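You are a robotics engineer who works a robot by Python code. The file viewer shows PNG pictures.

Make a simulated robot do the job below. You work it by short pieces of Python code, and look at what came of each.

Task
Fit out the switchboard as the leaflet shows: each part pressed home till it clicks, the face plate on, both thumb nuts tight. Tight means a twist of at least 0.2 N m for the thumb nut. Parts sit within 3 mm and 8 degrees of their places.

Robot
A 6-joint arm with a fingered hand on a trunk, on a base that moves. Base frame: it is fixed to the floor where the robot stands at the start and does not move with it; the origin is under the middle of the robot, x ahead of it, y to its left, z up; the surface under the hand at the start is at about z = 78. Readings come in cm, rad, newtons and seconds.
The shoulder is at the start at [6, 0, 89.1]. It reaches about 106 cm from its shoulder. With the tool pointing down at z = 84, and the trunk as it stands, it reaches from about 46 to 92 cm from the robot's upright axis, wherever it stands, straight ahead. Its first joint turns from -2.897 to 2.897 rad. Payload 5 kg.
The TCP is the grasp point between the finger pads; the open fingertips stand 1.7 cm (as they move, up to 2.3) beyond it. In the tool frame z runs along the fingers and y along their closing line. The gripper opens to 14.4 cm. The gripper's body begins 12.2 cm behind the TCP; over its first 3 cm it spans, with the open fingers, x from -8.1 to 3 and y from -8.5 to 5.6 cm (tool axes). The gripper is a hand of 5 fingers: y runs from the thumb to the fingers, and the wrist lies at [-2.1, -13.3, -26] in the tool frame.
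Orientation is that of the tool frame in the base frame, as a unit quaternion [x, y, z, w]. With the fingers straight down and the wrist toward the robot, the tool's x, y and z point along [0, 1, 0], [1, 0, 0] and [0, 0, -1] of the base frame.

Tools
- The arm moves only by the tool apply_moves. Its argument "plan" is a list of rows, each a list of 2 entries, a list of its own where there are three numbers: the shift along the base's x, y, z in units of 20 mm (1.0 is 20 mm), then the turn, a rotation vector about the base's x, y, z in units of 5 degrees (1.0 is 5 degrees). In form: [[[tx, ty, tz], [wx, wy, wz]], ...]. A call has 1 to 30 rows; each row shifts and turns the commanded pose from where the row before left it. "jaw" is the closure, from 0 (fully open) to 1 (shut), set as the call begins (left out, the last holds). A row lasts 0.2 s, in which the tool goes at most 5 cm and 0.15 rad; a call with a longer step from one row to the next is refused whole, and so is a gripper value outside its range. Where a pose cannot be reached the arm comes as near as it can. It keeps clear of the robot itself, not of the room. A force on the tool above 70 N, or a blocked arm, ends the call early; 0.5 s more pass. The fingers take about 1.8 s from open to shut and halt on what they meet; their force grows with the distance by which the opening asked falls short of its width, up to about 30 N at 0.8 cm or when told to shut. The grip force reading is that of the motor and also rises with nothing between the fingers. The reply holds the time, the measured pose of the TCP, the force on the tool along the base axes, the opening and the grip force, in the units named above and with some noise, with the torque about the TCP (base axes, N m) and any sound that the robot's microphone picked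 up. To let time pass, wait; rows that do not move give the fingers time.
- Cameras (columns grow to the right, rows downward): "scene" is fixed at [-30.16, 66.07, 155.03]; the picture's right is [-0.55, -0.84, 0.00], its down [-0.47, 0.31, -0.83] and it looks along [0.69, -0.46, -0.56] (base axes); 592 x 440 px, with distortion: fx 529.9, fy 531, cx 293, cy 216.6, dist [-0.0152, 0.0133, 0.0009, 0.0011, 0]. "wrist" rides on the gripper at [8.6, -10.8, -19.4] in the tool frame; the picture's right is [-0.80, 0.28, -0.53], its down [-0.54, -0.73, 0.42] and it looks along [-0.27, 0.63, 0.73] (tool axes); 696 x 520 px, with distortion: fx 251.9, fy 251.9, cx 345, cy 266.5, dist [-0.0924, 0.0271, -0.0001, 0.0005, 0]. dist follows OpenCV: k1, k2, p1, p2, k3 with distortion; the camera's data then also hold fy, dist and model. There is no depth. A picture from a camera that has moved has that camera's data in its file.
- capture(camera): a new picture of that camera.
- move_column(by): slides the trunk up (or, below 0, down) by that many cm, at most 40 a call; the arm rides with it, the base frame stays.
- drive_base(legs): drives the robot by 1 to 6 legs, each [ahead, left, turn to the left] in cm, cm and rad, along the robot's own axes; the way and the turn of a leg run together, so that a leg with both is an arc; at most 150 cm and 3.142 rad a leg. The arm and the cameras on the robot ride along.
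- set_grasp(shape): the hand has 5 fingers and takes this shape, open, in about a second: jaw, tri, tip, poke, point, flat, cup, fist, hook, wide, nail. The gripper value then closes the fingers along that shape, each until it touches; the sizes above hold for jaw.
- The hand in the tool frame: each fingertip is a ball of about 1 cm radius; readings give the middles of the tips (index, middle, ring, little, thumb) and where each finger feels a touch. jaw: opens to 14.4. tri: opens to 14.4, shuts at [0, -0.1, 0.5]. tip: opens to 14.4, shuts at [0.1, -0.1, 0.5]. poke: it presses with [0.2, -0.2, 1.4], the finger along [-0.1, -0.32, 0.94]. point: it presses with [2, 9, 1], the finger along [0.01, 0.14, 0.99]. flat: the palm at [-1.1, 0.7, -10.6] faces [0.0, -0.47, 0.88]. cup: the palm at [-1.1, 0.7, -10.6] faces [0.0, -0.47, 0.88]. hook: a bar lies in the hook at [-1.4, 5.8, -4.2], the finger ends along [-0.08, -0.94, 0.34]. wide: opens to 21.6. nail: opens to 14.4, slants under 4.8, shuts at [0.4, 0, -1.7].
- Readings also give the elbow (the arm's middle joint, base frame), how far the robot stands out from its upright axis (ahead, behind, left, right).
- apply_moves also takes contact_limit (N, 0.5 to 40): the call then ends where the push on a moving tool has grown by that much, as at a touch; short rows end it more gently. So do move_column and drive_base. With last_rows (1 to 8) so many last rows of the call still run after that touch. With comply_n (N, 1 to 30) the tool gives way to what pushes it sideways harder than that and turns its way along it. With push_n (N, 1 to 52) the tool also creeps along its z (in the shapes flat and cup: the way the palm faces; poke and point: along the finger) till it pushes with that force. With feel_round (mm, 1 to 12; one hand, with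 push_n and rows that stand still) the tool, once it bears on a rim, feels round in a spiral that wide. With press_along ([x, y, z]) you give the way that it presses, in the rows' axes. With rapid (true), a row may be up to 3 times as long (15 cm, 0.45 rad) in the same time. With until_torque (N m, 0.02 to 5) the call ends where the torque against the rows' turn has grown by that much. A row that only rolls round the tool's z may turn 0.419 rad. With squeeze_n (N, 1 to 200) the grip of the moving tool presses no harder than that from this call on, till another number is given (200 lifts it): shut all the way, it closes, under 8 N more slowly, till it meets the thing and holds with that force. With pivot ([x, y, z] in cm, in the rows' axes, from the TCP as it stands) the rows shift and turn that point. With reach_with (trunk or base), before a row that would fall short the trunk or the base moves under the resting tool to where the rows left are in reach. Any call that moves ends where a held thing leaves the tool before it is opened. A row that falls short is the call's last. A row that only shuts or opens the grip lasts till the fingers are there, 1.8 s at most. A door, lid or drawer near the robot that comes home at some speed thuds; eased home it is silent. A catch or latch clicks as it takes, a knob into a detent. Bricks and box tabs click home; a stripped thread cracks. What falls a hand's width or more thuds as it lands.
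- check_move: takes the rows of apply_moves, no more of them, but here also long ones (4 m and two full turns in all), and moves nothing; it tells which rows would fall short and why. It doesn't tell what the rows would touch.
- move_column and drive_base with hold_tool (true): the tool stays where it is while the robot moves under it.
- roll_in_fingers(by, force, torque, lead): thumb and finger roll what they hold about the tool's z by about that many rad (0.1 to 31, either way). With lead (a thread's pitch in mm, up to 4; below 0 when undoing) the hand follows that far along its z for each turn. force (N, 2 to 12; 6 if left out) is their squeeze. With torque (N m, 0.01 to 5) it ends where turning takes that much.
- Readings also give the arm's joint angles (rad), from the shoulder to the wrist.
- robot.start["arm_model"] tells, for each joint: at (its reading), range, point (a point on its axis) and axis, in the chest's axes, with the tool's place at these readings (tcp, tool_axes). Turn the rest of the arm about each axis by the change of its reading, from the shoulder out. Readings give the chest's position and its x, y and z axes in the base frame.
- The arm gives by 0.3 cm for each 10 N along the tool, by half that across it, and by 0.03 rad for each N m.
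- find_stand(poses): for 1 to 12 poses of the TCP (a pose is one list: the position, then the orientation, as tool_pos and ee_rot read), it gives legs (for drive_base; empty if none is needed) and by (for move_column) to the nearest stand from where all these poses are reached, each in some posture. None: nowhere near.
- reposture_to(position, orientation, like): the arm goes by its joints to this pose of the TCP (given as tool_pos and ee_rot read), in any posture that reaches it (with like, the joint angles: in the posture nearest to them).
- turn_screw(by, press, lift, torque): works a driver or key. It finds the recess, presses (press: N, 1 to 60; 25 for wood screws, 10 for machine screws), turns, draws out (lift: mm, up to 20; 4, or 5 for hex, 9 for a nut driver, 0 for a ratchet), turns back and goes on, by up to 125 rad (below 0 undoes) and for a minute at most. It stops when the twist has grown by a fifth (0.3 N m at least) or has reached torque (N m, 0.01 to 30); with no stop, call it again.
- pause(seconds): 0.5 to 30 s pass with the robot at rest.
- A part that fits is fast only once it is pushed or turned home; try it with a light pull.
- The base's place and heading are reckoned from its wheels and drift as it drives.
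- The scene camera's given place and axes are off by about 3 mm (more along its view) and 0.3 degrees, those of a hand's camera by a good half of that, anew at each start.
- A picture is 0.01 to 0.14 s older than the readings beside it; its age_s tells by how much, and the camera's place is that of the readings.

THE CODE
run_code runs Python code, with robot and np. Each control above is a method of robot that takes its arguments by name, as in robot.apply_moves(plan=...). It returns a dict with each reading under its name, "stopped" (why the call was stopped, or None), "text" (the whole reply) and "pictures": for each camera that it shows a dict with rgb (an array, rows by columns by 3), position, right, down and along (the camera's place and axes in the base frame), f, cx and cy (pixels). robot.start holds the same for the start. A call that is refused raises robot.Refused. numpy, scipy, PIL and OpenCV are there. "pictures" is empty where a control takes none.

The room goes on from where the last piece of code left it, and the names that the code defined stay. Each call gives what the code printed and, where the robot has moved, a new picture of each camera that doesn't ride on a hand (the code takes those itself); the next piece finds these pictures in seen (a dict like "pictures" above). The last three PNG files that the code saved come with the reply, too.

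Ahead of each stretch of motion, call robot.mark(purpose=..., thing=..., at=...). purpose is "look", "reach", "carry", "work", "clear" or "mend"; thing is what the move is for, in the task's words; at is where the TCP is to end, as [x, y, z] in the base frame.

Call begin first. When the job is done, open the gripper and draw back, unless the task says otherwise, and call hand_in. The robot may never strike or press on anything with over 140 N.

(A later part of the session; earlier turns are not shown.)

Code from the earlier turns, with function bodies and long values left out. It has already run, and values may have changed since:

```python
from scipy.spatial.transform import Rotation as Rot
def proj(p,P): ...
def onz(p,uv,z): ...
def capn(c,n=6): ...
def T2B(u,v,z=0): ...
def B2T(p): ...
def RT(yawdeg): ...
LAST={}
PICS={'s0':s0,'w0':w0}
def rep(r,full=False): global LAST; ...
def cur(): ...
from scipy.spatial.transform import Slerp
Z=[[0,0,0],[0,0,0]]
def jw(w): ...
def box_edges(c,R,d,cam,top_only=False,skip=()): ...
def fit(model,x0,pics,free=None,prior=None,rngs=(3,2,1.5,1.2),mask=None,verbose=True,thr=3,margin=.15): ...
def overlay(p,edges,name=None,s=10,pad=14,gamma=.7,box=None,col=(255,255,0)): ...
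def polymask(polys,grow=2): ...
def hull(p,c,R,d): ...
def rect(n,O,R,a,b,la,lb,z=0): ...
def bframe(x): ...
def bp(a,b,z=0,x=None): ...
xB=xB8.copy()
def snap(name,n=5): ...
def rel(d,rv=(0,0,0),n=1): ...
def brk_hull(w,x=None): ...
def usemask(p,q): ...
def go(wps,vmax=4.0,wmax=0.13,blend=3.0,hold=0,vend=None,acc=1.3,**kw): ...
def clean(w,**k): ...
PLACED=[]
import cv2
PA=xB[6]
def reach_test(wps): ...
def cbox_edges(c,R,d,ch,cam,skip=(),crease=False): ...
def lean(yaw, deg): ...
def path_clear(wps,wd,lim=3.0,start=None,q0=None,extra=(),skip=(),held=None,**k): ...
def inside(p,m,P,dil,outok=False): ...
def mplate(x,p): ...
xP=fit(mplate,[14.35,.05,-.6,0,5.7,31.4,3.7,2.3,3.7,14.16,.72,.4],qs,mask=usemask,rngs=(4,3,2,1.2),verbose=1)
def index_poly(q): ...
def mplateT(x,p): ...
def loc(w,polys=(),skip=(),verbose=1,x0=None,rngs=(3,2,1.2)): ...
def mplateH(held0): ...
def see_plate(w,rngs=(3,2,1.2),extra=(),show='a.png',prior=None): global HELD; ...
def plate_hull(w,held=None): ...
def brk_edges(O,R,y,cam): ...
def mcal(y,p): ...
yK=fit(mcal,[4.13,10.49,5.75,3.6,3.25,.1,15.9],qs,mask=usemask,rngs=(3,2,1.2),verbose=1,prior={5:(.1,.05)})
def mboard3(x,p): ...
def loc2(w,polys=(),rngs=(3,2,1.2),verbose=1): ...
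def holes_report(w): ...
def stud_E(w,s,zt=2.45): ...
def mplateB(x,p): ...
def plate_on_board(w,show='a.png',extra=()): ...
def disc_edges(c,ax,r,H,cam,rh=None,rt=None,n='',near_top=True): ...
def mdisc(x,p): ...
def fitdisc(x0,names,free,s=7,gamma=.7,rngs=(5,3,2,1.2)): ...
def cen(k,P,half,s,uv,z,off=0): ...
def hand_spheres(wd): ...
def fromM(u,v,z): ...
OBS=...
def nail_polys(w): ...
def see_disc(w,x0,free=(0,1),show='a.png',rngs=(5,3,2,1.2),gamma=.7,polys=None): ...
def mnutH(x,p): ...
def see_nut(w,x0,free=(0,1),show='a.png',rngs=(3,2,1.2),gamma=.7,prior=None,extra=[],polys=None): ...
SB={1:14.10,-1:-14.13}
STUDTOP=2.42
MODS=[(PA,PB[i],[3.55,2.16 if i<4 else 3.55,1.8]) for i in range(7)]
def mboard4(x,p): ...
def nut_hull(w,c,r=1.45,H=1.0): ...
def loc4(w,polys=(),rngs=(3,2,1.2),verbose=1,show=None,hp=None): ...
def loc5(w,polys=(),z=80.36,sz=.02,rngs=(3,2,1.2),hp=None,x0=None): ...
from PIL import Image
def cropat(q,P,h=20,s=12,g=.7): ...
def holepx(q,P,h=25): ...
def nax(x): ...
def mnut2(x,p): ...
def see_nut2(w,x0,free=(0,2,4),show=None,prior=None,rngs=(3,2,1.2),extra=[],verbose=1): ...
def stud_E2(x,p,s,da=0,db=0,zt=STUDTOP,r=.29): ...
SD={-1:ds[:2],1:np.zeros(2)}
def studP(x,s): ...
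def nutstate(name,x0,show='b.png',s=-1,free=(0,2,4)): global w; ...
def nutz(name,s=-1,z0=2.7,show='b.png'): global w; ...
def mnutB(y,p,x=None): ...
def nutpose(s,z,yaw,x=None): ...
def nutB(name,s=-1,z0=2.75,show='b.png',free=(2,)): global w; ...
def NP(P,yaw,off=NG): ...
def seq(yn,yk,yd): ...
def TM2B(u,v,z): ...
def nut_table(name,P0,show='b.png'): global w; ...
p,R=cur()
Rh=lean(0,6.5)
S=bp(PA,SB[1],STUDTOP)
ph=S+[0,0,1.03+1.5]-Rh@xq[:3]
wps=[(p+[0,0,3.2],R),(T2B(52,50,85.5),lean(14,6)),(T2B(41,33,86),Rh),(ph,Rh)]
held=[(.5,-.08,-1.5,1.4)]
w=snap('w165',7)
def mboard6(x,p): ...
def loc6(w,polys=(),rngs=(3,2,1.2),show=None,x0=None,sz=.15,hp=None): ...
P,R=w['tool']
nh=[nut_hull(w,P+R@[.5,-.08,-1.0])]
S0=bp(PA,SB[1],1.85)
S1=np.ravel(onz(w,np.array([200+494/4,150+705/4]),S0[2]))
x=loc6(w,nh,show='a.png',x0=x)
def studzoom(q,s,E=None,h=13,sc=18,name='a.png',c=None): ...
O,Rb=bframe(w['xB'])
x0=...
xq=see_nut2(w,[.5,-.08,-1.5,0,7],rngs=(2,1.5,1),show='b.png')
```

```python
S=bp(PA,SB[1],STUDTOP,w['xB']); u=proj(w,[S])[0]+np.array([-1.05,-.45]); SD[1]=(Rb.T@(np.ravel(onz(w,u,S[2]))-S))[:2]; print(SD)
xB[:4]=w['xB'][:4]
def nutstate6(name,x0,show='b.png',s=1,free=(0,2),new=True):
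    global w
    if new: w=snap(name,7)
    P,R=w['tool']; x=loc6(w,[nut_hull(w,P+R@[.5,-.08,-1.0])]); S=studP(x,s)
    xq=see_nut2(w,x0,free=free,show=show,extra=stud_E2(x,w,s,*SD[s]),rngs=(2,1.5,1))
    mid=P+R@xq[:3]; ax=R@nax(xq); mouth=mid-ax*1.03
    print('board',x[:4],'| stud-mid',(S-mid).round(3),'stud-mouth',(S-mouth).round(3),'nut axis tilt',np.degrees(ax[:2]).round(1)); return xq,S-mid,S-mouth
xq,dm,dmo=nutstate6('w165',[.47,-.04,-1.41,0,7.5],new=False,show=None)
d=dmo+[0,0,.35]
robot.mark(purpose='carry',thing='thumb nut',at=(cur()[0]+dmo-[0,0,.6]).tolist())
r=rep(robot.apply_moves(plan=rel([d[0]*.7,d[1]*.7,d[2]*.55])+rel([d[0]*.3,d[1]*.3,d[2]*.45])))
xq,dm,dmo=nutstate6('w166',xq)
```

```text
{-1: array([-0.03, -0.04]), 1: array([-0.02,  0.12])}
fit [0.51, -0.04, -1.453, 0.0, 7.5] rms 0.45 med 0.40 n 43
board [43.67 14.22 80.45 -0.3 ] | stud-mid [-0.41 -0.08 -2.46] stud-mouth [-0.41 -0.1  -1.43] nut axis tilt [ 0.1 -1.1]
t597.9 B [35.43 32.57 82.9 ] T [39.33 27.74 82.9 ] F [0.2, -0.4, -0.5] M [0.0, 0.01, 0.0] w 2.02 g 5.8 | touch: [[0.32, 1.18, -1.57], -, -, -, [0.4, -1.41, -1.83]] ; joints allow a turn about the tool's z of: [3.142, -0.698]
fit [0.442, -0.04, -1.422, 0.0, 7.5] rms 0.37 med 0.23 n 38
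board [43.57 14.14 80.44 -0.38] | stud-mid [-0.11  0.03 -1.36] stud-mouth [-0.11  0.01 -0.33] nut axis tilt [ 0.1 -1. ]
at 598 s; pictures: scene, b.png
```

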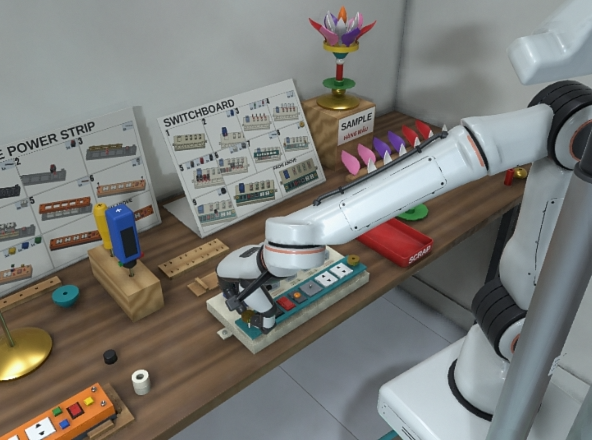

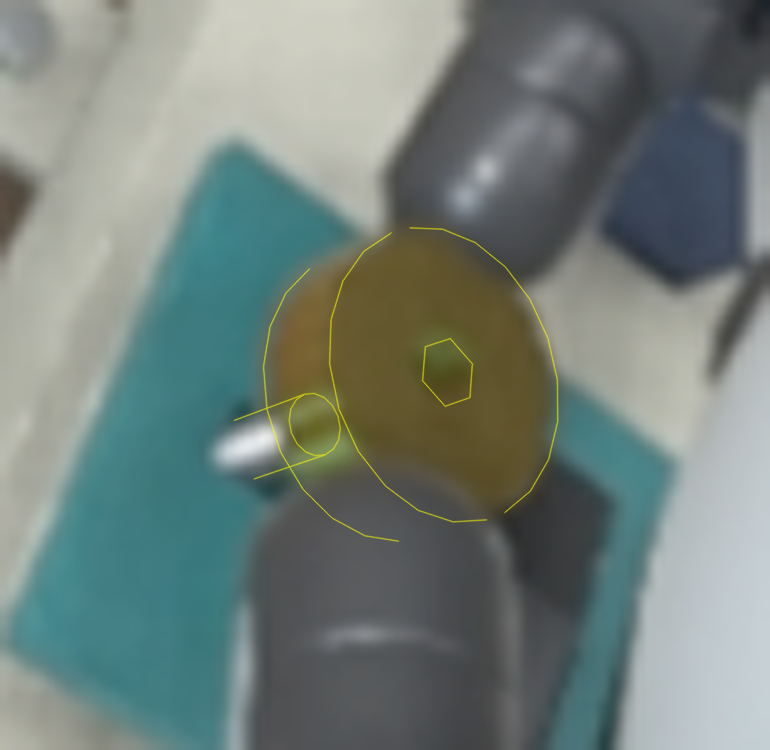

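```python
robot.mark(purpose='carry',thing='thumb nut',at=(cur()[0]+dmo-[0,0,.6]).tolist())
r=rep(robot.apply_moves(plan=rel([dmo[0]-.01,dmo[1],-.08])+rel([0,0,-.9],n=6),contact_limit=1.8))
xq,dm,dmo=nutstate6('w167',xq,free=(0,2,4))
```

```text
t599.9 B [35.28 32.58 82.21] T [39.18 27.76 82.21] F [1.1, 0.2, -1.2] M [0.02, 0.04, -0.02] w 2.04 g 5.9 | touch: [[0.28, 1.26, -1.59], -, -, -, [0.42, -1.36, -1.7]] ; joints allow a turn about the tool's z of: [3.142, -0.524] ; stopped in row 7: the force on the tool changed by as much as was asked; the commanded pose now lies on the row's line, as far along as the tool got
fit [0.423, -0.04, -1.434, 0.0, 1.878] rms 0.37 med 0.19 n 35
board [43.63 14.19 80.42 -0.35] | stud-mid [ 0.01 -0.03 -0.75] stud-mouth [0.   0.05 0.27] nut axis tilt [-0.6  4.5]
at 600 s; pictures: scene, b.png
```

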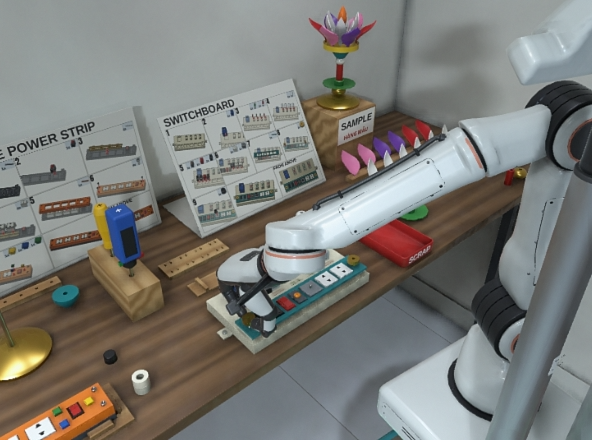

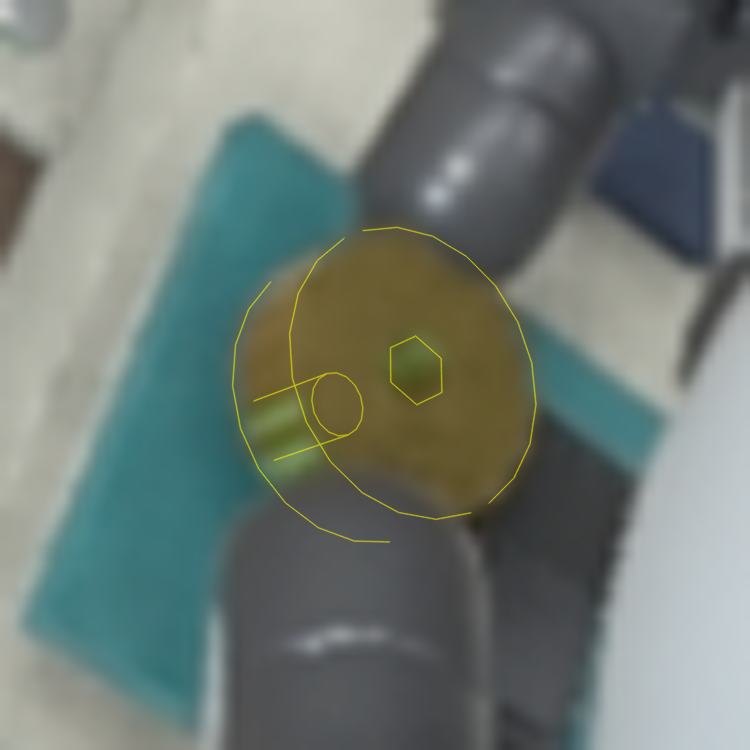

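```python
p,R=cur(); Rn=RT(0); rv=np.degrees(Rot.from_matrix(Rn@R.T).as_rotvec()); print(rv)
piv=(R@xq[:3]).tolist()
rows=rel([.05,-.07,-.3],rv,3)+[Z]*4
robot.mark(purpose='work',thing='thumb nut',at=(p+R@xq[:3]-Rn@xq[:3]+[0,0,-.4]).tolist())
r=rep(robot.apply_moves(plan=rows,pivot=piv,push_n=2.5,press_along=[0,0,-1]))
def nutB6(name,s=1,z0=2.75,show='b.png',free=(2,)):
    global w
    w=snap(name,7); P,R=w['tool']
    x=loc6(w,[nut_hull(w,bp(PA,SB[s],z0-.5))]); O,Rb=bframe(x)
    q=clean(w); q['mask']=polymask(nail_polys(w),1); q['xB']=x
    y=fit(mnutB,np.array([PA+SD[s][0],SB[s]+SD[s][1],z0,0,0]),[q],free=list(free),mask=usemask,rngs=(4,3,2,1.2),verbose=1,margin=.02)
    overlay(w,mnutB(y,q),show,s=10,pad=22,gamma=.7)
    mid=O+Rb@y[:3]; print('board',x[:4],'nut mid',y[:3].round(3),'in tool',R.T@(mid-P)); return y,R.T@(mid-P)
y,nt=nutB6('w168',z0=2.8)
```

```text
[6.29 0.73 0.17]
t601.5 B [35.37 32.7  81.73] T [39.29 27.87 81.73] F [0.6, -1.2, 2.9] M [0.03, 0.02, 0.04] w 2.0 g 6.7 | mean force: [1.19, -1.14, 2.33] ; touch: [[0.22, 1.19, -1.6], -, -, -, [0.39, -1.36, -1.8]] ; joints allow a turn about the tool's z of: [3.142, -0.349]
fit [-4.528, 14.221, 2.949, 0.0, 0.0] rms 0.45 med 0.32 n 35
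board [43.55 14.14 80.65 -0.43] nut mid [-4.53 14.22  2.95] in tool [ 0.49 -0.09 -1.75]
at 601 s; pictures: scene, b.png
```

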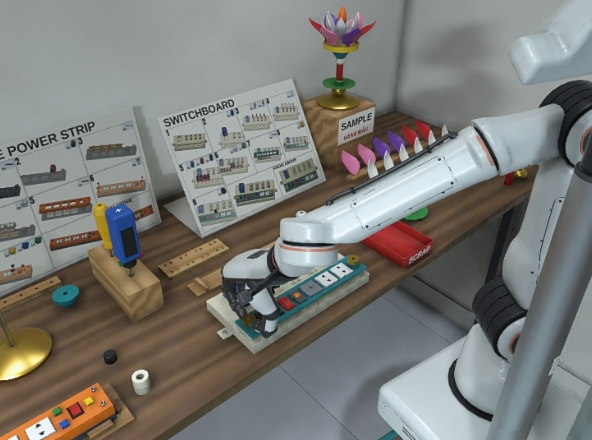

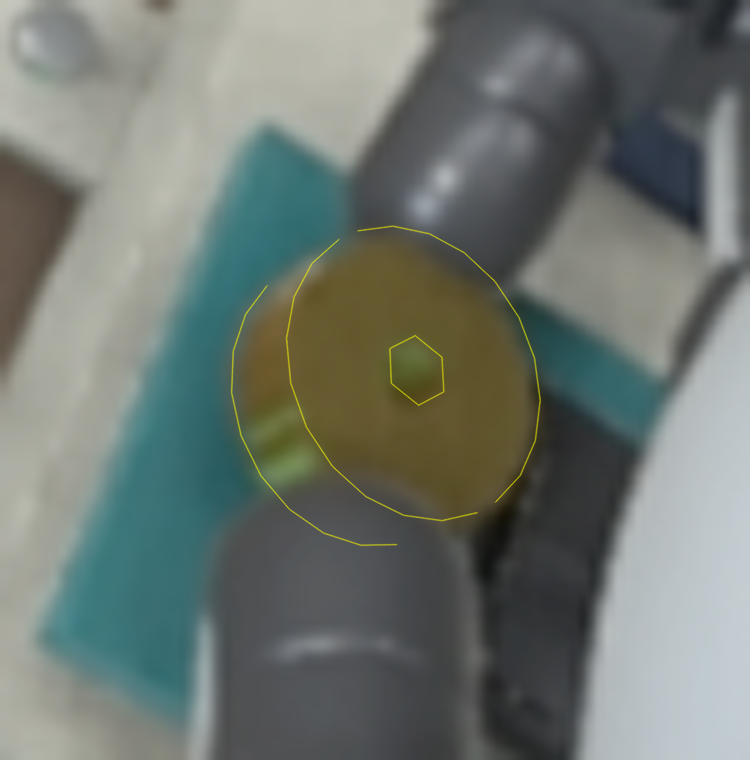

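```python
robot.mark(purpose='work',thing='thumb nut',at=(cur()[0]+[0,0,-.25]).tolist())
r=rep(robot.apply_moves(plan=rel([.05,-.05,.05])))
r=rep(robot.roll_in_fingers(by=12.5,lead=1.25,force=8)); print(r['text'][-100:]); print(LAST['fingertips'])
y,nt=nutB6('w169',z0=2.6)
```

```text
t601.9 B [35.41 32.71 81.73] T [39.33 27.88 81.73] F [0.4, 0.5, 2.3] M [-0.03, -0.01, 0.04] w 2.0 g 6.4 | touch: [[0.29, 1.23, -1.61], -, -, -, [0.39, -1.3, -1.77]] ; joints allow a turn about the tool's z of: [3.142, -0.349]
t645.7 B [35.37 32.79 81.6 ] T [39.3  27.96 81.6 ] F [-0.1, 1.1, -0.1] M [0.0, 0.02, 0.06] w 2.53 g 0.1 | fingers rolled: 12.462 ; strokes: 22
87, -0.015], [0.0089, 0.9999, 0.0116], [0.0149, -0.0117, 0.9998]]
fingers rolled: 12.462
strokes: 22
[[1.22, 2.32, -1.52], [-1.18, -0.39, -7.35], [-3.56, -0.8, -8.39], [-5.2, -0.98, -9.22], [-0.48, -2.45, -1.86]]
fit [-4.528, 14.221, 2.607, 0.0, 0.0] rms 0.46 med 0.31 n 65
board [43.5  14.16 80.52 -0.41] nut mid [-4.53 14.22  2.61] in tool [ 0.54 -0.08 -1.52]
at 646 s; pictures: scene, b.png
```

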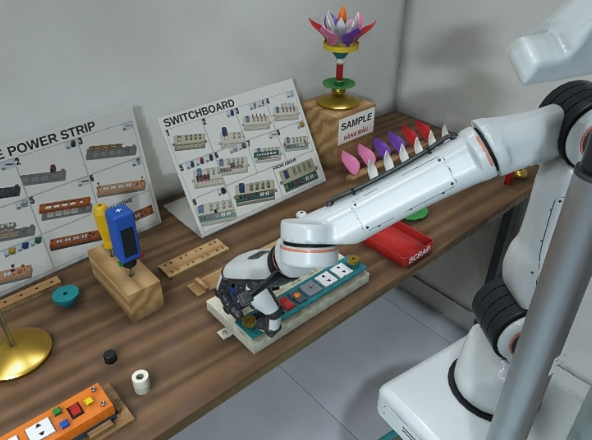

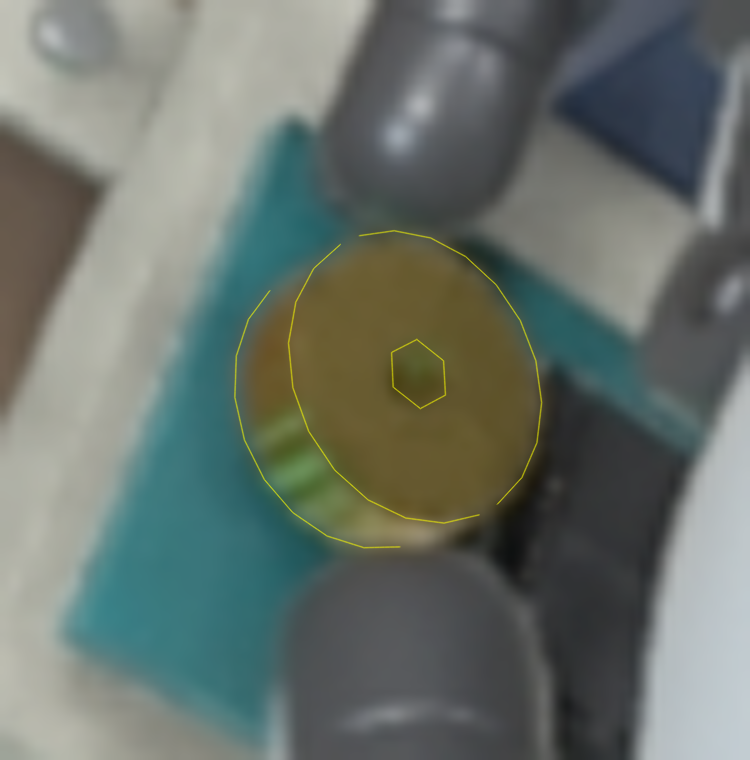

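```python
robot.mark(purpose='work',thing='thumb nut',at=(cur()[0]+[0,0,-.22]).tolist())
r=rep(robot.roll_in_fingers(by=14,lead=1.2,force=8)); print(r['text'][-100:]); print(LAST['fingertips'])
y,nt=nutB6('w170',z0=2.4)
```

```text
t690.9 B [35.59 32.98 81.47] T [39.54 28.12 81.47] F [0.4, 1.9, 0.4] M [-0.02, -0.03, -0.01] w 1.92 g 9.1 | touch: [[0.19, 1.02, -1.47], -, -, -, [0.17, -1.46, -1.79]] ; heard: pop ; fingers rolled: 6.946 ; strokes: 12 ; stopped: it has come off its thread and is still held
]
heard: pop
fingers rolled: 6.946
strokes: 12
stopped: it has come off its thread and is still held
[[0.55, 1.69, -1.73], [-1.26, -0.25, -8.44], [-3.59, -0.59, -9.25], [-5.16, -0.67, -10.07], [0.33, -2.46, -1.85]]
fit [-4.528, 14.221, 2.47, 0.0, 0.0] rms 0.57 med 0.48 n 10
board [43.11 14.68 81.49 -0.32] nut mid [-4.53 14.22  2.47] in tool [-0.21 -0.99 -2.35]
at 691 s; pictures: scene, b.png
```

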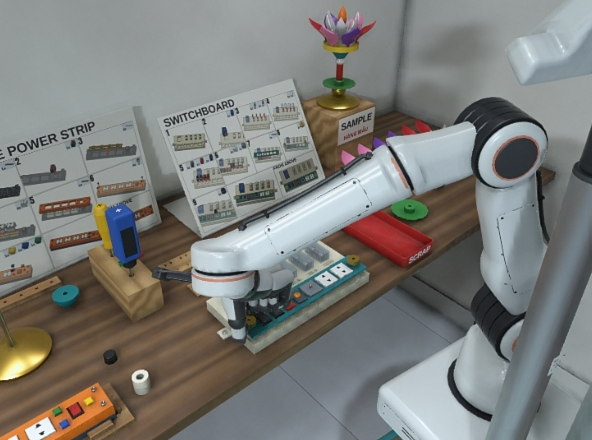

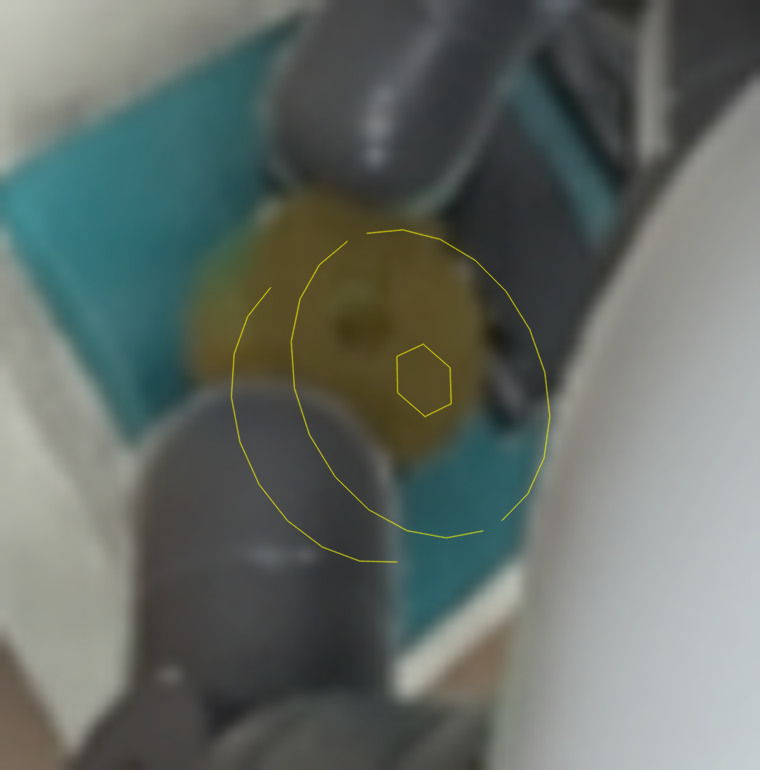

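```python
print(r['text'])
P,R=w['tool']; O,Rb=bframe(xB)
print('yaw',np.degrees(np.arctan2(*(Rb.T@R[:,1])[[1,0]])),'z axis',R[:,2])
for i,t in enumerate(w['tips']): print(i,Rb.T@(P+R@t-O))
Image.fromarray(cv2.resize(w['rgb'].astype(np.uint8),None,fx=1.6,fy=1.6,interpolation=cv2.INTER_CUBIC)).save('a.png')
sc=capn('scene',9)
Image.fromarray(cv2.resize((255*(sc['rgb'][235:365,200:380]/255.)**.8).astype(np.uint8),None,fx=6,fy=6,interpolation=cv2.INTER_CUBIC)).save('b.png')
Image.fromarray(cv2.resize((255*(w['rgb'][240:380,280:420]/255.)**.6).astype(np.uint8),None,fx=7,fy=7,interpolation=cv2.INTER_CUBIC)).save('c.png')
```

```text
clock: 690.9
tool_pos: [35.59, 32.98, 81.47]
ee_rot: [0.94, 0.341, 0.005, 0.009]
wrist_force: [0.4, 1.9, 0.4]
moment: [-0.02, -0.03, -0.01]
width: 1.92
grip_force: 9.1
shape: nail
fingertips: [[0.55, 1.69, -1.73], [-1.26, -0.25, -8.44], [-3.59, -0.59, -9.25], [-5.16, -0.67, -10.07], [0.33, -2.46, -1.85]]
touch: [[0.19, 1.02, -1.47], -, -, -, [0.17, -1.46, -1.79]]
joint angles: [-1.164, 0.204, 0.0, 1.857, -1.145, 1.74, 1.691]
elbow: [7.91, 8.58, 122.98]
trunk travel left (down, up): [-30.0, 29.0]
robot x, y, heading: [-2.59, -1.23, -0.004]
stands out: [43.8, 31.8, 52.0, 32.2]
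chest position: [-1.16, -2.46, 89.29]
chest axes: [[0.9998, -0.0087, -0.0156], [0.0088, 0.9999, 0.0105], [0.0156, -0.0106, 0.9998]]
heard: pop
fingers rolled: 6.946
strokes: 12
stopped: it has come off its thread and is still held
yaw -57.25766425589329 z axis [ 0.01 -0.01 -1.  ]
0 [-2.98 12.84  2.95]
1 [-5.64 13.6   9.62]
2 [-7.8  12.63 10.41]
3 [-9.17 11.87 11.23]
4 [-5.41 16.21  2.99]
at 691 s; pictures: a.png, b.png, c.png
```

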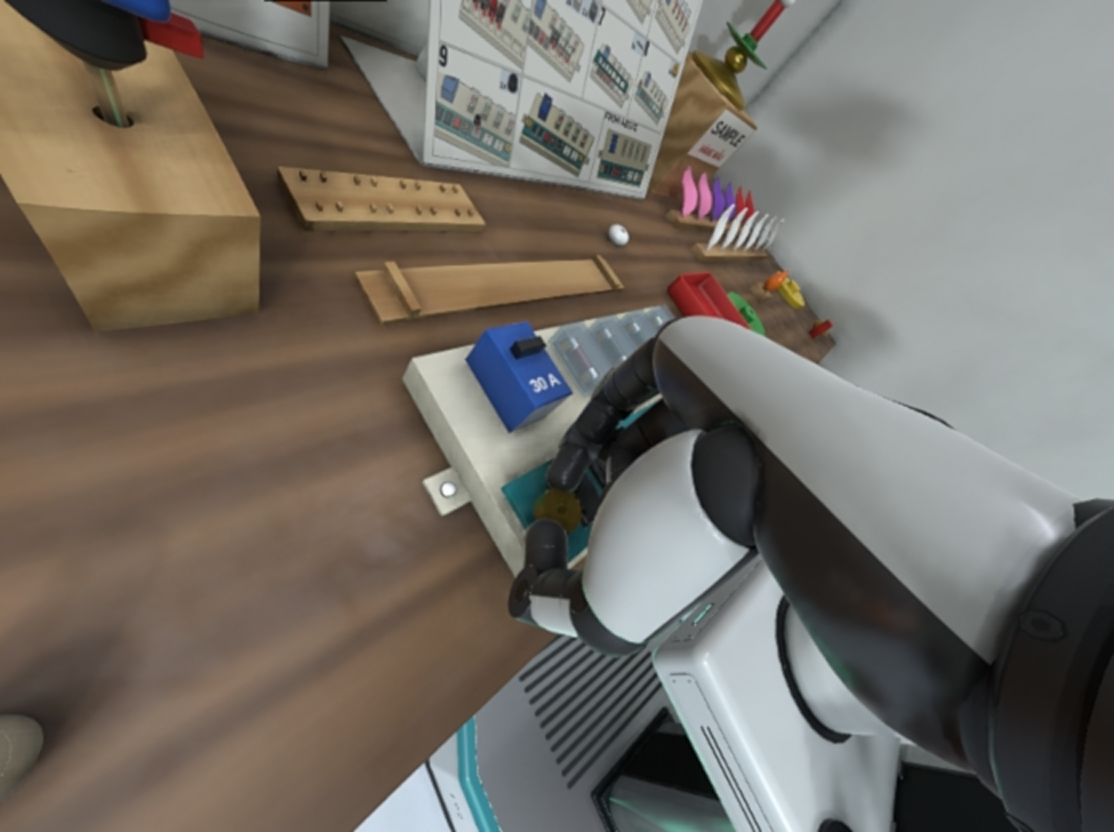

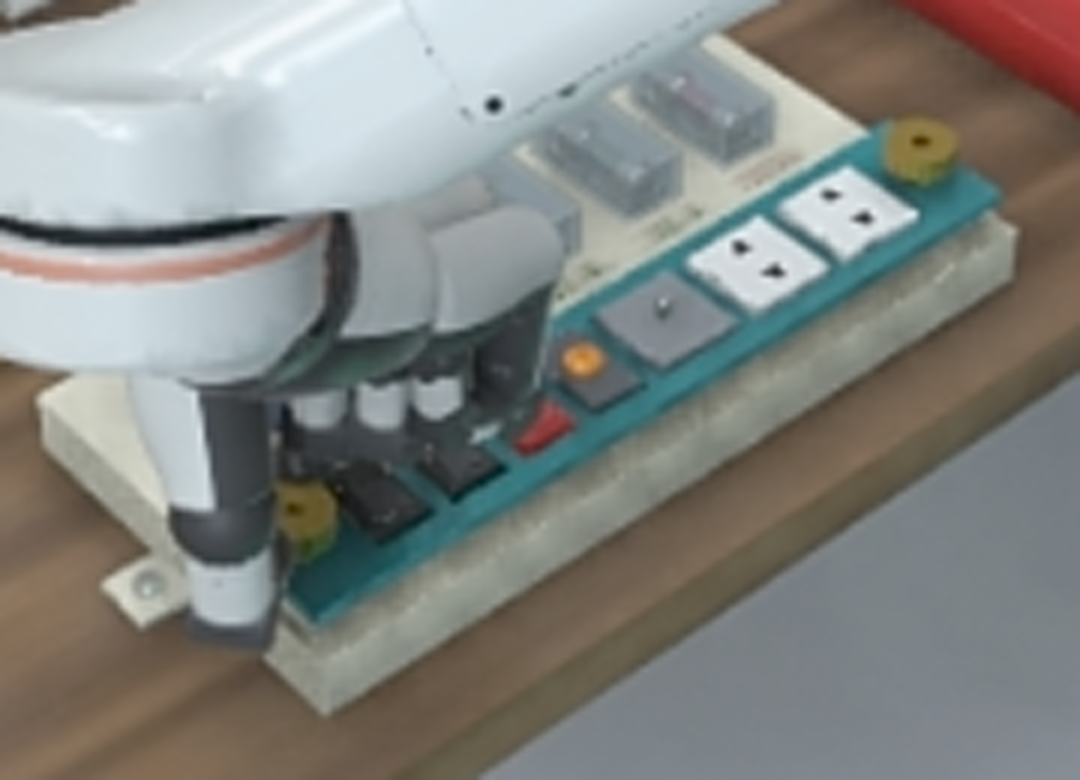

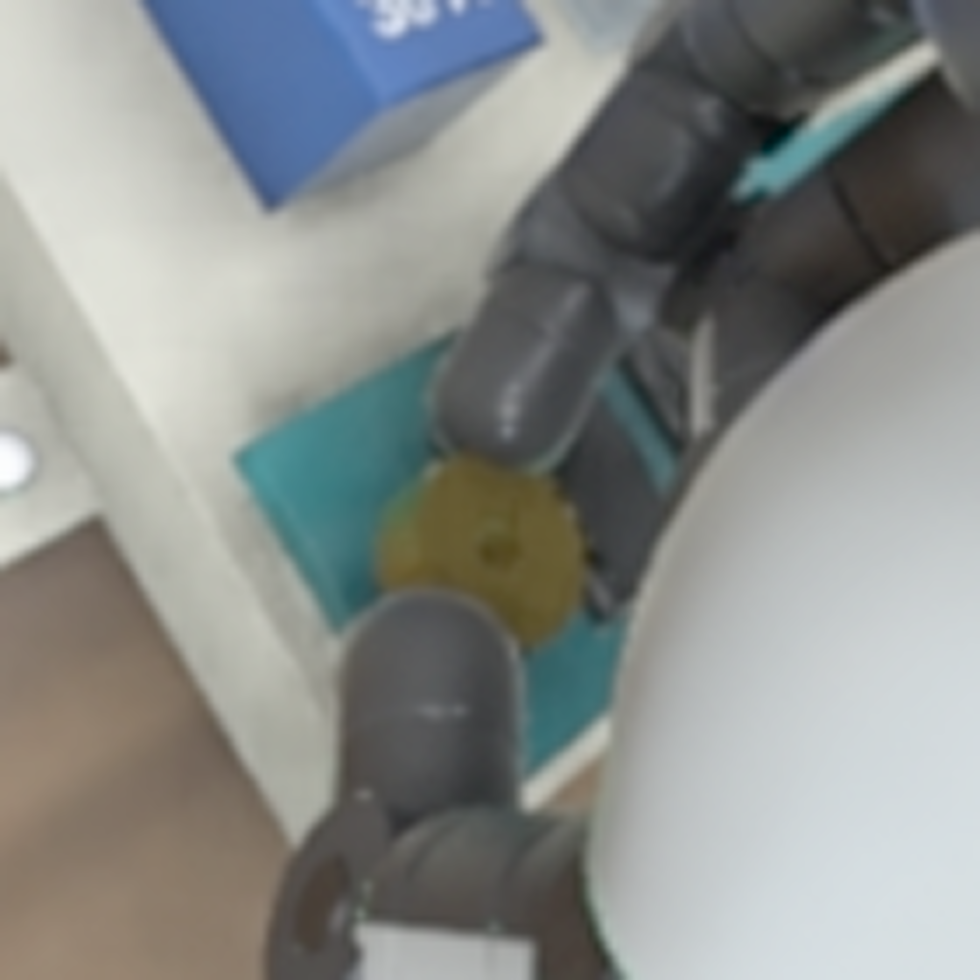

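```python
def mboard7(x,p):
    O,R=bframe(x); cam=p['position']
    E=[('B'+n,a,b) for n,a,b in box_edges(O+R@[0,0,-2.26],R,[15.89,31.8,2.26],cam) if n in('x+1t','x-1t','x-1b','y-1t','y+1b','y+1t','v+1+1')]
    E+=[('P'+n,a,b) for n,a,b in rect('',O+R@[PA,0,1.29],R,0,0,xP[4],xP[5]) if n[-1] in 'FRNL']
    E+=[('m'+n,a,b) for n,a,b in brk_edges(O,R,yK,cam)]
    return E
xB[:4]=np.mean([PICS[k]['xB'][:4] for k in ['w165','w166','w167','w168','w169']],0); print(xB[:4])
def loc7(w,polys=(),rngs=(3,2,1.2),show=None,x0=None,sz=.15,hp=None,free=[0,1,2,3]):
    x0=(xB if x0 is None else x0).copy(); O,R=bframe(x0)
    P=(nail_polys(w) if hp is None else hp)+[index_poly(w)]+[hull(w,O+R@[a,b,0],R,D) for a,b,D in PLACED[:4]]+[hull(w,O+R@[0,s*16.9,-2.2],R,[3,2.5,.6]) for s in(1,-1)]+[hull(w,O+R@[5.6,10.49,3.2],R,[1.2,2.6,.9])]+[nut_hull(w,bp(PA,SB[s],1.8,x0),1.5,1.2) for s in(1,-1)]+list(polys)
    q=clean(w); m1=polymask(P,2); P=P+[brk_hull(w,x0)]; m2=polymask(P+[hull(w,O+R@[PA,0,.7],R,[5.9,31.4,.7])],2); m3=polymask(P+[hull(w,O+R@[a,b,1.3],R,[D[0],D[1],.7]) for a,b,D in MODS],2)
    def f(x,p): return [e for e in mboard7(x,p) if e[0][0]==p['part']]
    qs=[dict(q,mask=m1,part='m'),dict(q,mask=m2,part='B'),dict(q,mask=m3,part='P')]
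    x=fit(f,x0,qs,free=free,mask=usemask,verbose=0,rngs=rngs,prior={0:(x0[0],.4),1:(x0[1],.4),2:(80.45,sz),3:(x0[3],.3)}); w['xB']=x
    return x
x=loc7(w); print(x[:4]); O,Rb=bframe(x)
q=clean(w); q['mask']=polymask(nail_polys(w),1); q['xB']=x
y=fit(mnutB,np.array([PA+SD[1][0],SB[1]+SD[1][1],2.5,0,0]),[q],free=[2],mask=usemask,rngs=(4,3,2,1.2),verbose=1,margin=.02)
y2=fit(mnutB,y,[q],free=[0,1,3,4],mask=usemask,rngs=(3,2,1.2),verbose=1,margin=.02)
a,b,D=MODS[0]
overlay(w,[e for e in mboard7(x,q)],'a.png',s=4,pad=10,gamma=.9)
overlay(w,mnutB(y,q)+cbox_edges(O+Rb@[a,b,0],Rb,D,.19,w['position']),'b.png',s=11,pad=12,gamma=.5)
P,R=w['tool']
for i in (0,4): print(i,Rb.T@(P+R@w['tips'][i]-O))
print('nut in tool',R.T@(O+Rb@y[:3]-P))
```

```text
[43.58 14.17 80.5  -0.37]
[43.66 14.17 80.59 -0.54]
fit [-4.528, 14.221, 2.544, 0.0, 0.0] rms 0.41 med 0.18 n 35
fit [-4.569, 14.245, 2.544, 0.285, 0.239] rms 0.39 med 0.28 n 32
0 [-3.03 12.87  2.81]
4 [-5.47 16.24  2.85]
nut in tool [ 0.03 -0.26 -1.5 ]
at 691 s; pictures: a.png, b.png
```

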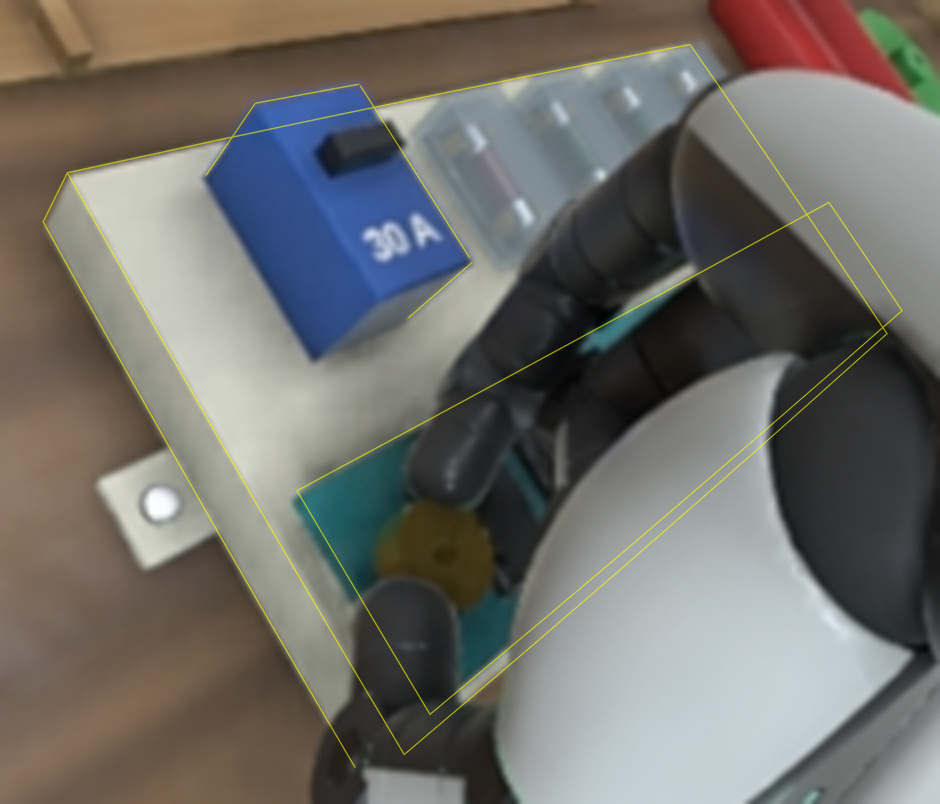

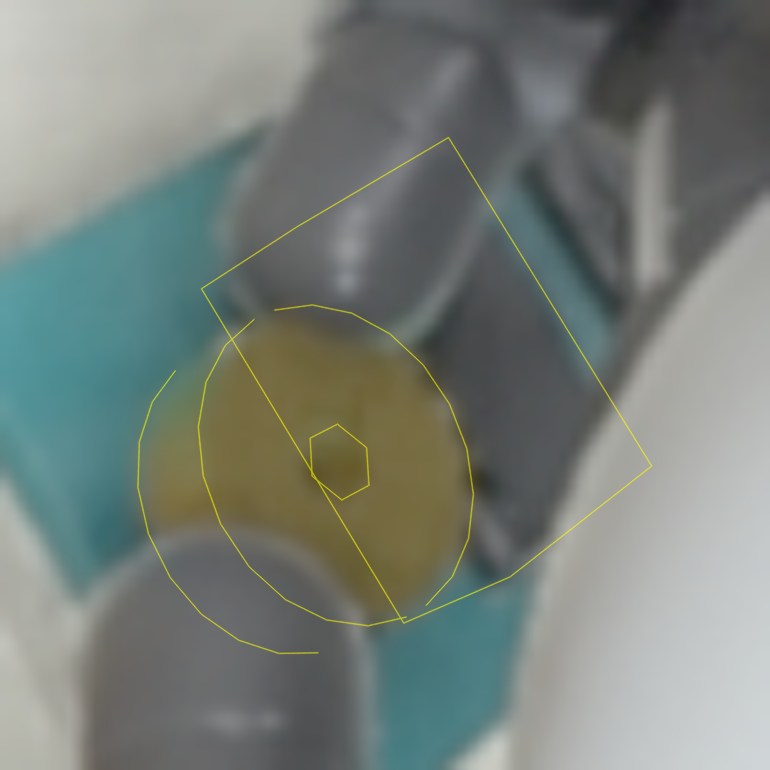

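```python
robot.mark(purpose='work',thing='thumb nut',at=(cur()[0]+[0,0,.2]).tolist())
r=rep(robot.apply_moves(plan=rel([0,.06,.25],n=2)+[Z]*3))
w=snap('w171',7); x=loc7(w); print(x[:4]); O,Rb=bframe(x)
q=clean(w); q['mask']=polymask(nail_polys(w),1); q['xB']=x
y=fit(mnutB,np.array([PA+SD[1][0],SB[1]+SD[1][1],2.6,0,0]),[q],free=[2],mask=usemask,rngs=(4,3,2,1.2),verbose=1,margin=.02)
P,R=w['tool']; print('nut in tool',R.T@(O+Rb@y[:3]-P))
overlay(w,mnutB(y,q)+cbox_edges(O+Rb@[a,b,0],Rb,D,.19,w['position']),'b.png',s=11,pad=12,gamma=.5)
```

```text
t692.0 B [35.41 32.9  81.68] T [39.35 28.07 81.68] F [-0.6, 1.4, -2.6] M [-0.01, 0.0, -0.01] w 1.88 g 6.0 | mean force: [0.71, 2.19, -2.7] ; touch: [[0.11, 1.02, -1.32], -, -, -, [0.08, -1.45, -1.64]] ; joints allow a turn about the tool's z of: [2.094, -1.396]
[43.51 14.18 80.39 -0.41]
fit [-4.528, 14.221, 2.534, 0.0, 0.0] rms 0.37 med 0.19 n 31
nut in tool [ 0.02 -0.25 -1.28]
at 692 s; pictures: scene, b.png
```

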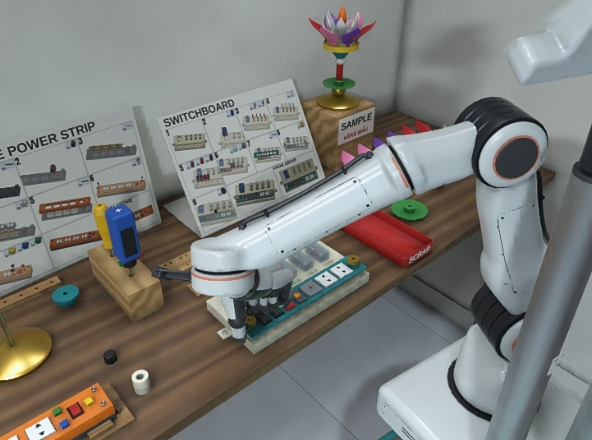

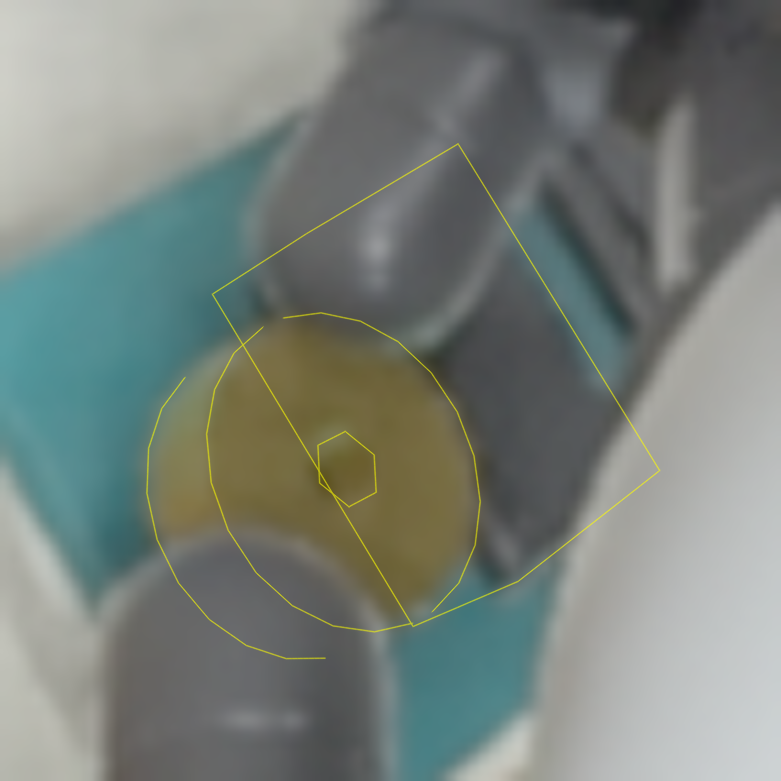

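```python
import os,glob
fs=sorted(glob.glob('/workdir/runs/start0/*'),key=os.path.getmtime); print(len(fs)); print([os.path.basename(f) for f in fs[-60:]])
```

```text
9
['now.json', 'printed.txt', 's0.png', 'w0.png', 's0c.png', 'c.png', 'a.png', 'b.png', 'pics']
at 692 s; pictures: none, as the robot has not moved
```

```python
fs=sorted(glob.glob('pics/*_scene.png'),key=lambda f:int(os.path.basename(f).split('_')[0])); ns=[int(os.path.basename(f).split('_')[0]) for f in fs]; print(ns[-40:])
ims=[]
for n in ns[-30:]:
    im=np.array(Image.open('pics/%d_scene.png'%n).convert('RGB'))[275:350,225:320]; im=cv2.resize(im,None,fx=2,fy=2,interpolation=cv2.INTER_CUBIC); cv2.putText(im,str(n),(2,12),0,.45,(255,255,0),1); ims.append(im)
Image.fromarray(np.vstack([np.hstack(ims[i:i+6]) for i in range(0,30,6)])).save('a.png')
```

```text
[1407, 1416, 1425, 1435, 1439, 1449, 1459, 1460, 1461, 1462, 1463, 1464, 1474, 1483, 1486, 1502, 1503, 1504, 1505, 1506, 1507, 1518, 1527, 1536, 1547, 1556, 1565, 1574, 1584, 1593, 1594, 1595, 1596, 1597, 1598, 1599, 1600, 1601, 1602, 1611]
at 692 s; pictures: a.png
```

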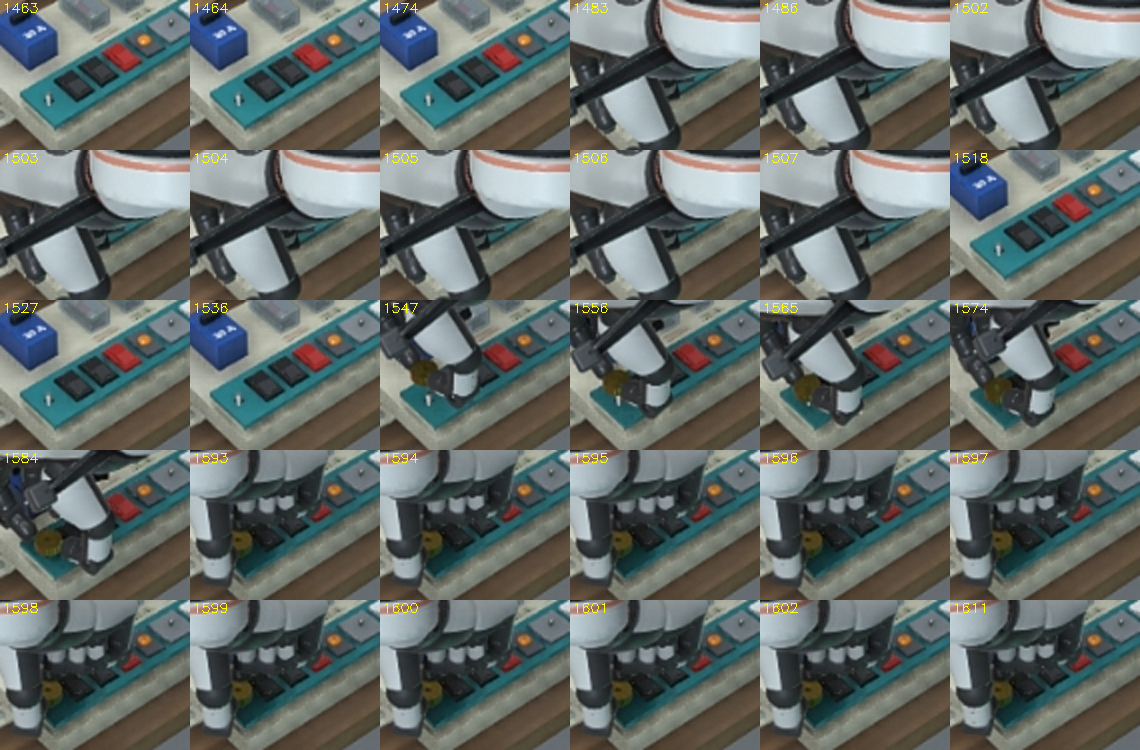

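```python
def avg(nl): return np.mean([np.array(Image.open('pics/%d_scene.png'%n).convert('RGB')).astype(float) for n in nl],0)
A0=avg([1459,1460,1461,1462,1463,1464,1474,1518,1527,1536]); A1=capn('scene',12)['rgb'].astype(float)
def cmp(A0,A1,box=(300,340,238,290),s=11,name='a.png',g=.55):
    y0,y1,x0,x1=box
    f=lambda A:cv2.resize((255*(A[y0:y1,x0:x1]/255).clip(0,1)**g),None,fx=s,fy=s,interpolation=cv2.INTER_CUBIC).clip(0,255).astype(np.uint8)
    a,b=f(A0),f(A1)
    tl=lambda im:(im[...,1].astype(float)+im[...,2])/2-im[...,0]
    ta,tb=tl(a),tl(b); mix=np.dstack([(ta*4).clip(0,255),(tb*4).clip(0,255),(tb*4).clip(0,255)]).astype(np.uint8)
    df=(128+(b.astype(float)-a)*2).clip(0,255).astype(np.uint8)
    Image.fromarray(np.vstack([np.hstack([a,b]),np.hstack([mix,df])])).save(name)
cmp(A0,A1)
```

```text
at 692 s; pictures: a.png
```

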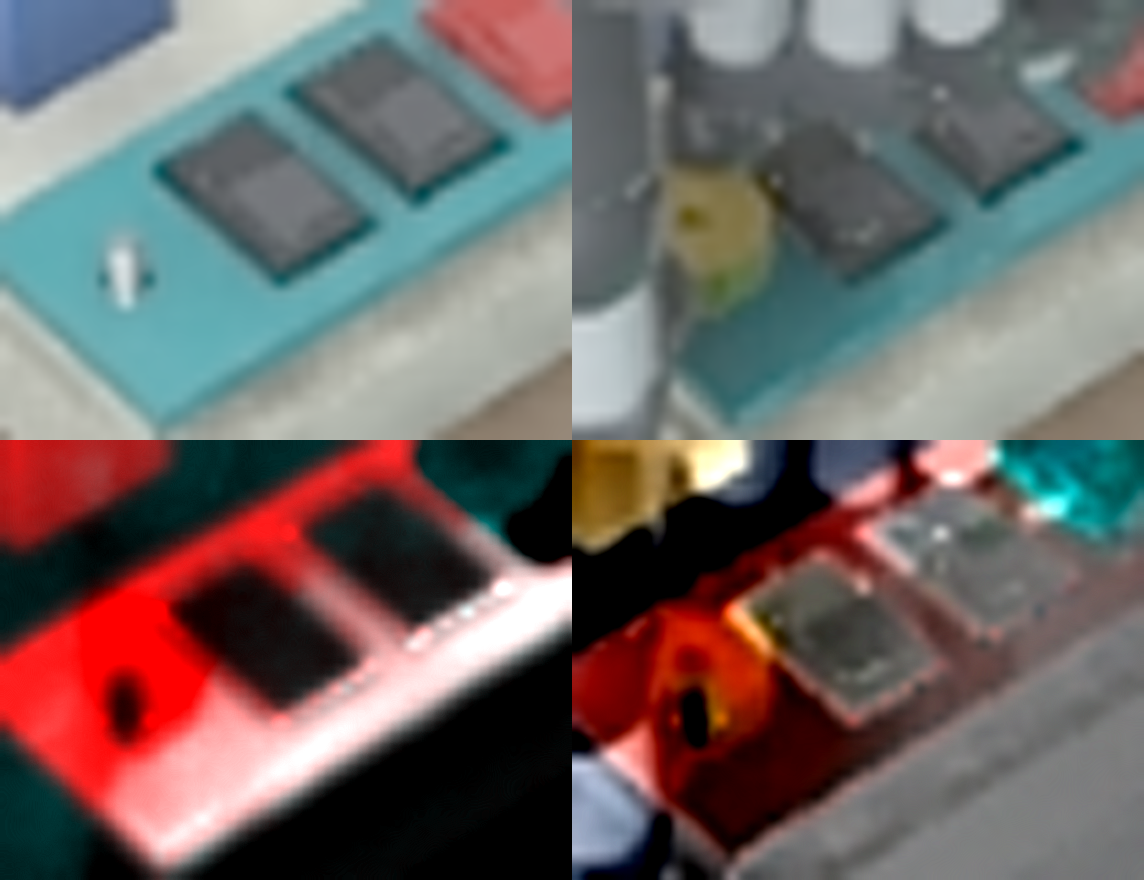

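```python
p,R=cur(); nt=np.array([.03,-.25,-1.27]); Rn=RT(22); piv=R@nt
rv=np.degrees(Rot.from_matrix(Rn@R.T).as_rotvec()); 
# pivot = nut; the shift brings the nut to its place between the tips
d=-(Rn@(np.array([.44,-.05,-1.4])-nt)); print(rv,d)
n=11; rows=[Z]+rel(d*np.array([1,1,0]),rv,n)+rel([0,0,d[2]])
# keep the shift in step with the turn: build from poses
def rows_about(P0,R0,R1,n0,n1,n):
    N=P0+R0@n0; sl=Slerp([0,1],Rot.from_matrix([R0,R1])); ts=np.linspace(0,1,n+1); ts=ts*.5+.5*(3*ts**2-2*ts**3)
    Rs=sl(ts); Ps=[N-Rs[i].as_matrix()@(n0+(n1-n0)*np.array([min(1,2*t),min(1,2*t),t*t])) for i,t in enumerate(ts)]
    return [[((Ps[i+1]-Ps[i])/2).tolist(),(np.degrees((Rs[i+1]*Rs[i].inv()).as_rotvec())/5).tolist()] for i in range(n)],Ps[-1]
rows,pe=rows_about(p,R,Rn,nt,np.array([.44,-.05,-1.42]),12); rows=[Z]+rows
print(max(np.linalg.norm(r_[1])*5*np.pi/180 for r_ in rows),robot.check_move(plan=rows)['text'][:30])
robot.mark(purpose='mend',thing='thumb nut',at=pe.tolist())
r=rep(robot.apply_moves(plan=rows,jaw=jw(2.9),squeeze_n=200))
y,nt=nutB6('w172',z0=2.45)
Image.fromarray(cv2.resize((255*(w['rgb'][220:420,260:460]/255.)**.7).astype(np.uint8),None,fx=5,fy=5,interpolation=cv2.INTER_CUBIC)).save('c.png')
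```

```text
[ 0.14  1.22 79.52] [ 0.03 -0.46 -0.13]
0.14378378456638305 every row is in reach
fingerti
t696.7 B [35.52 32.77 81.65] T [39.44 27.92 81.65] F [0.1, 0.0, -0.5] M [0.05, 0.0, -0.02] w 3.03 g 0.0 | joints allow a turn about the tool's z of: [3.491, 0.0]
fit [-4.528, 14.221, 2.48, 0.0, 0.0] rms 0.48 med 0.34 n 54
board [43.42 14.27 80.67 -0.46] nut mid [-4.53 14.22  2.48] in tool [ 0.59 -0.16 -1.45]
at 697 s; pictures: scene, b.png, c.png
```

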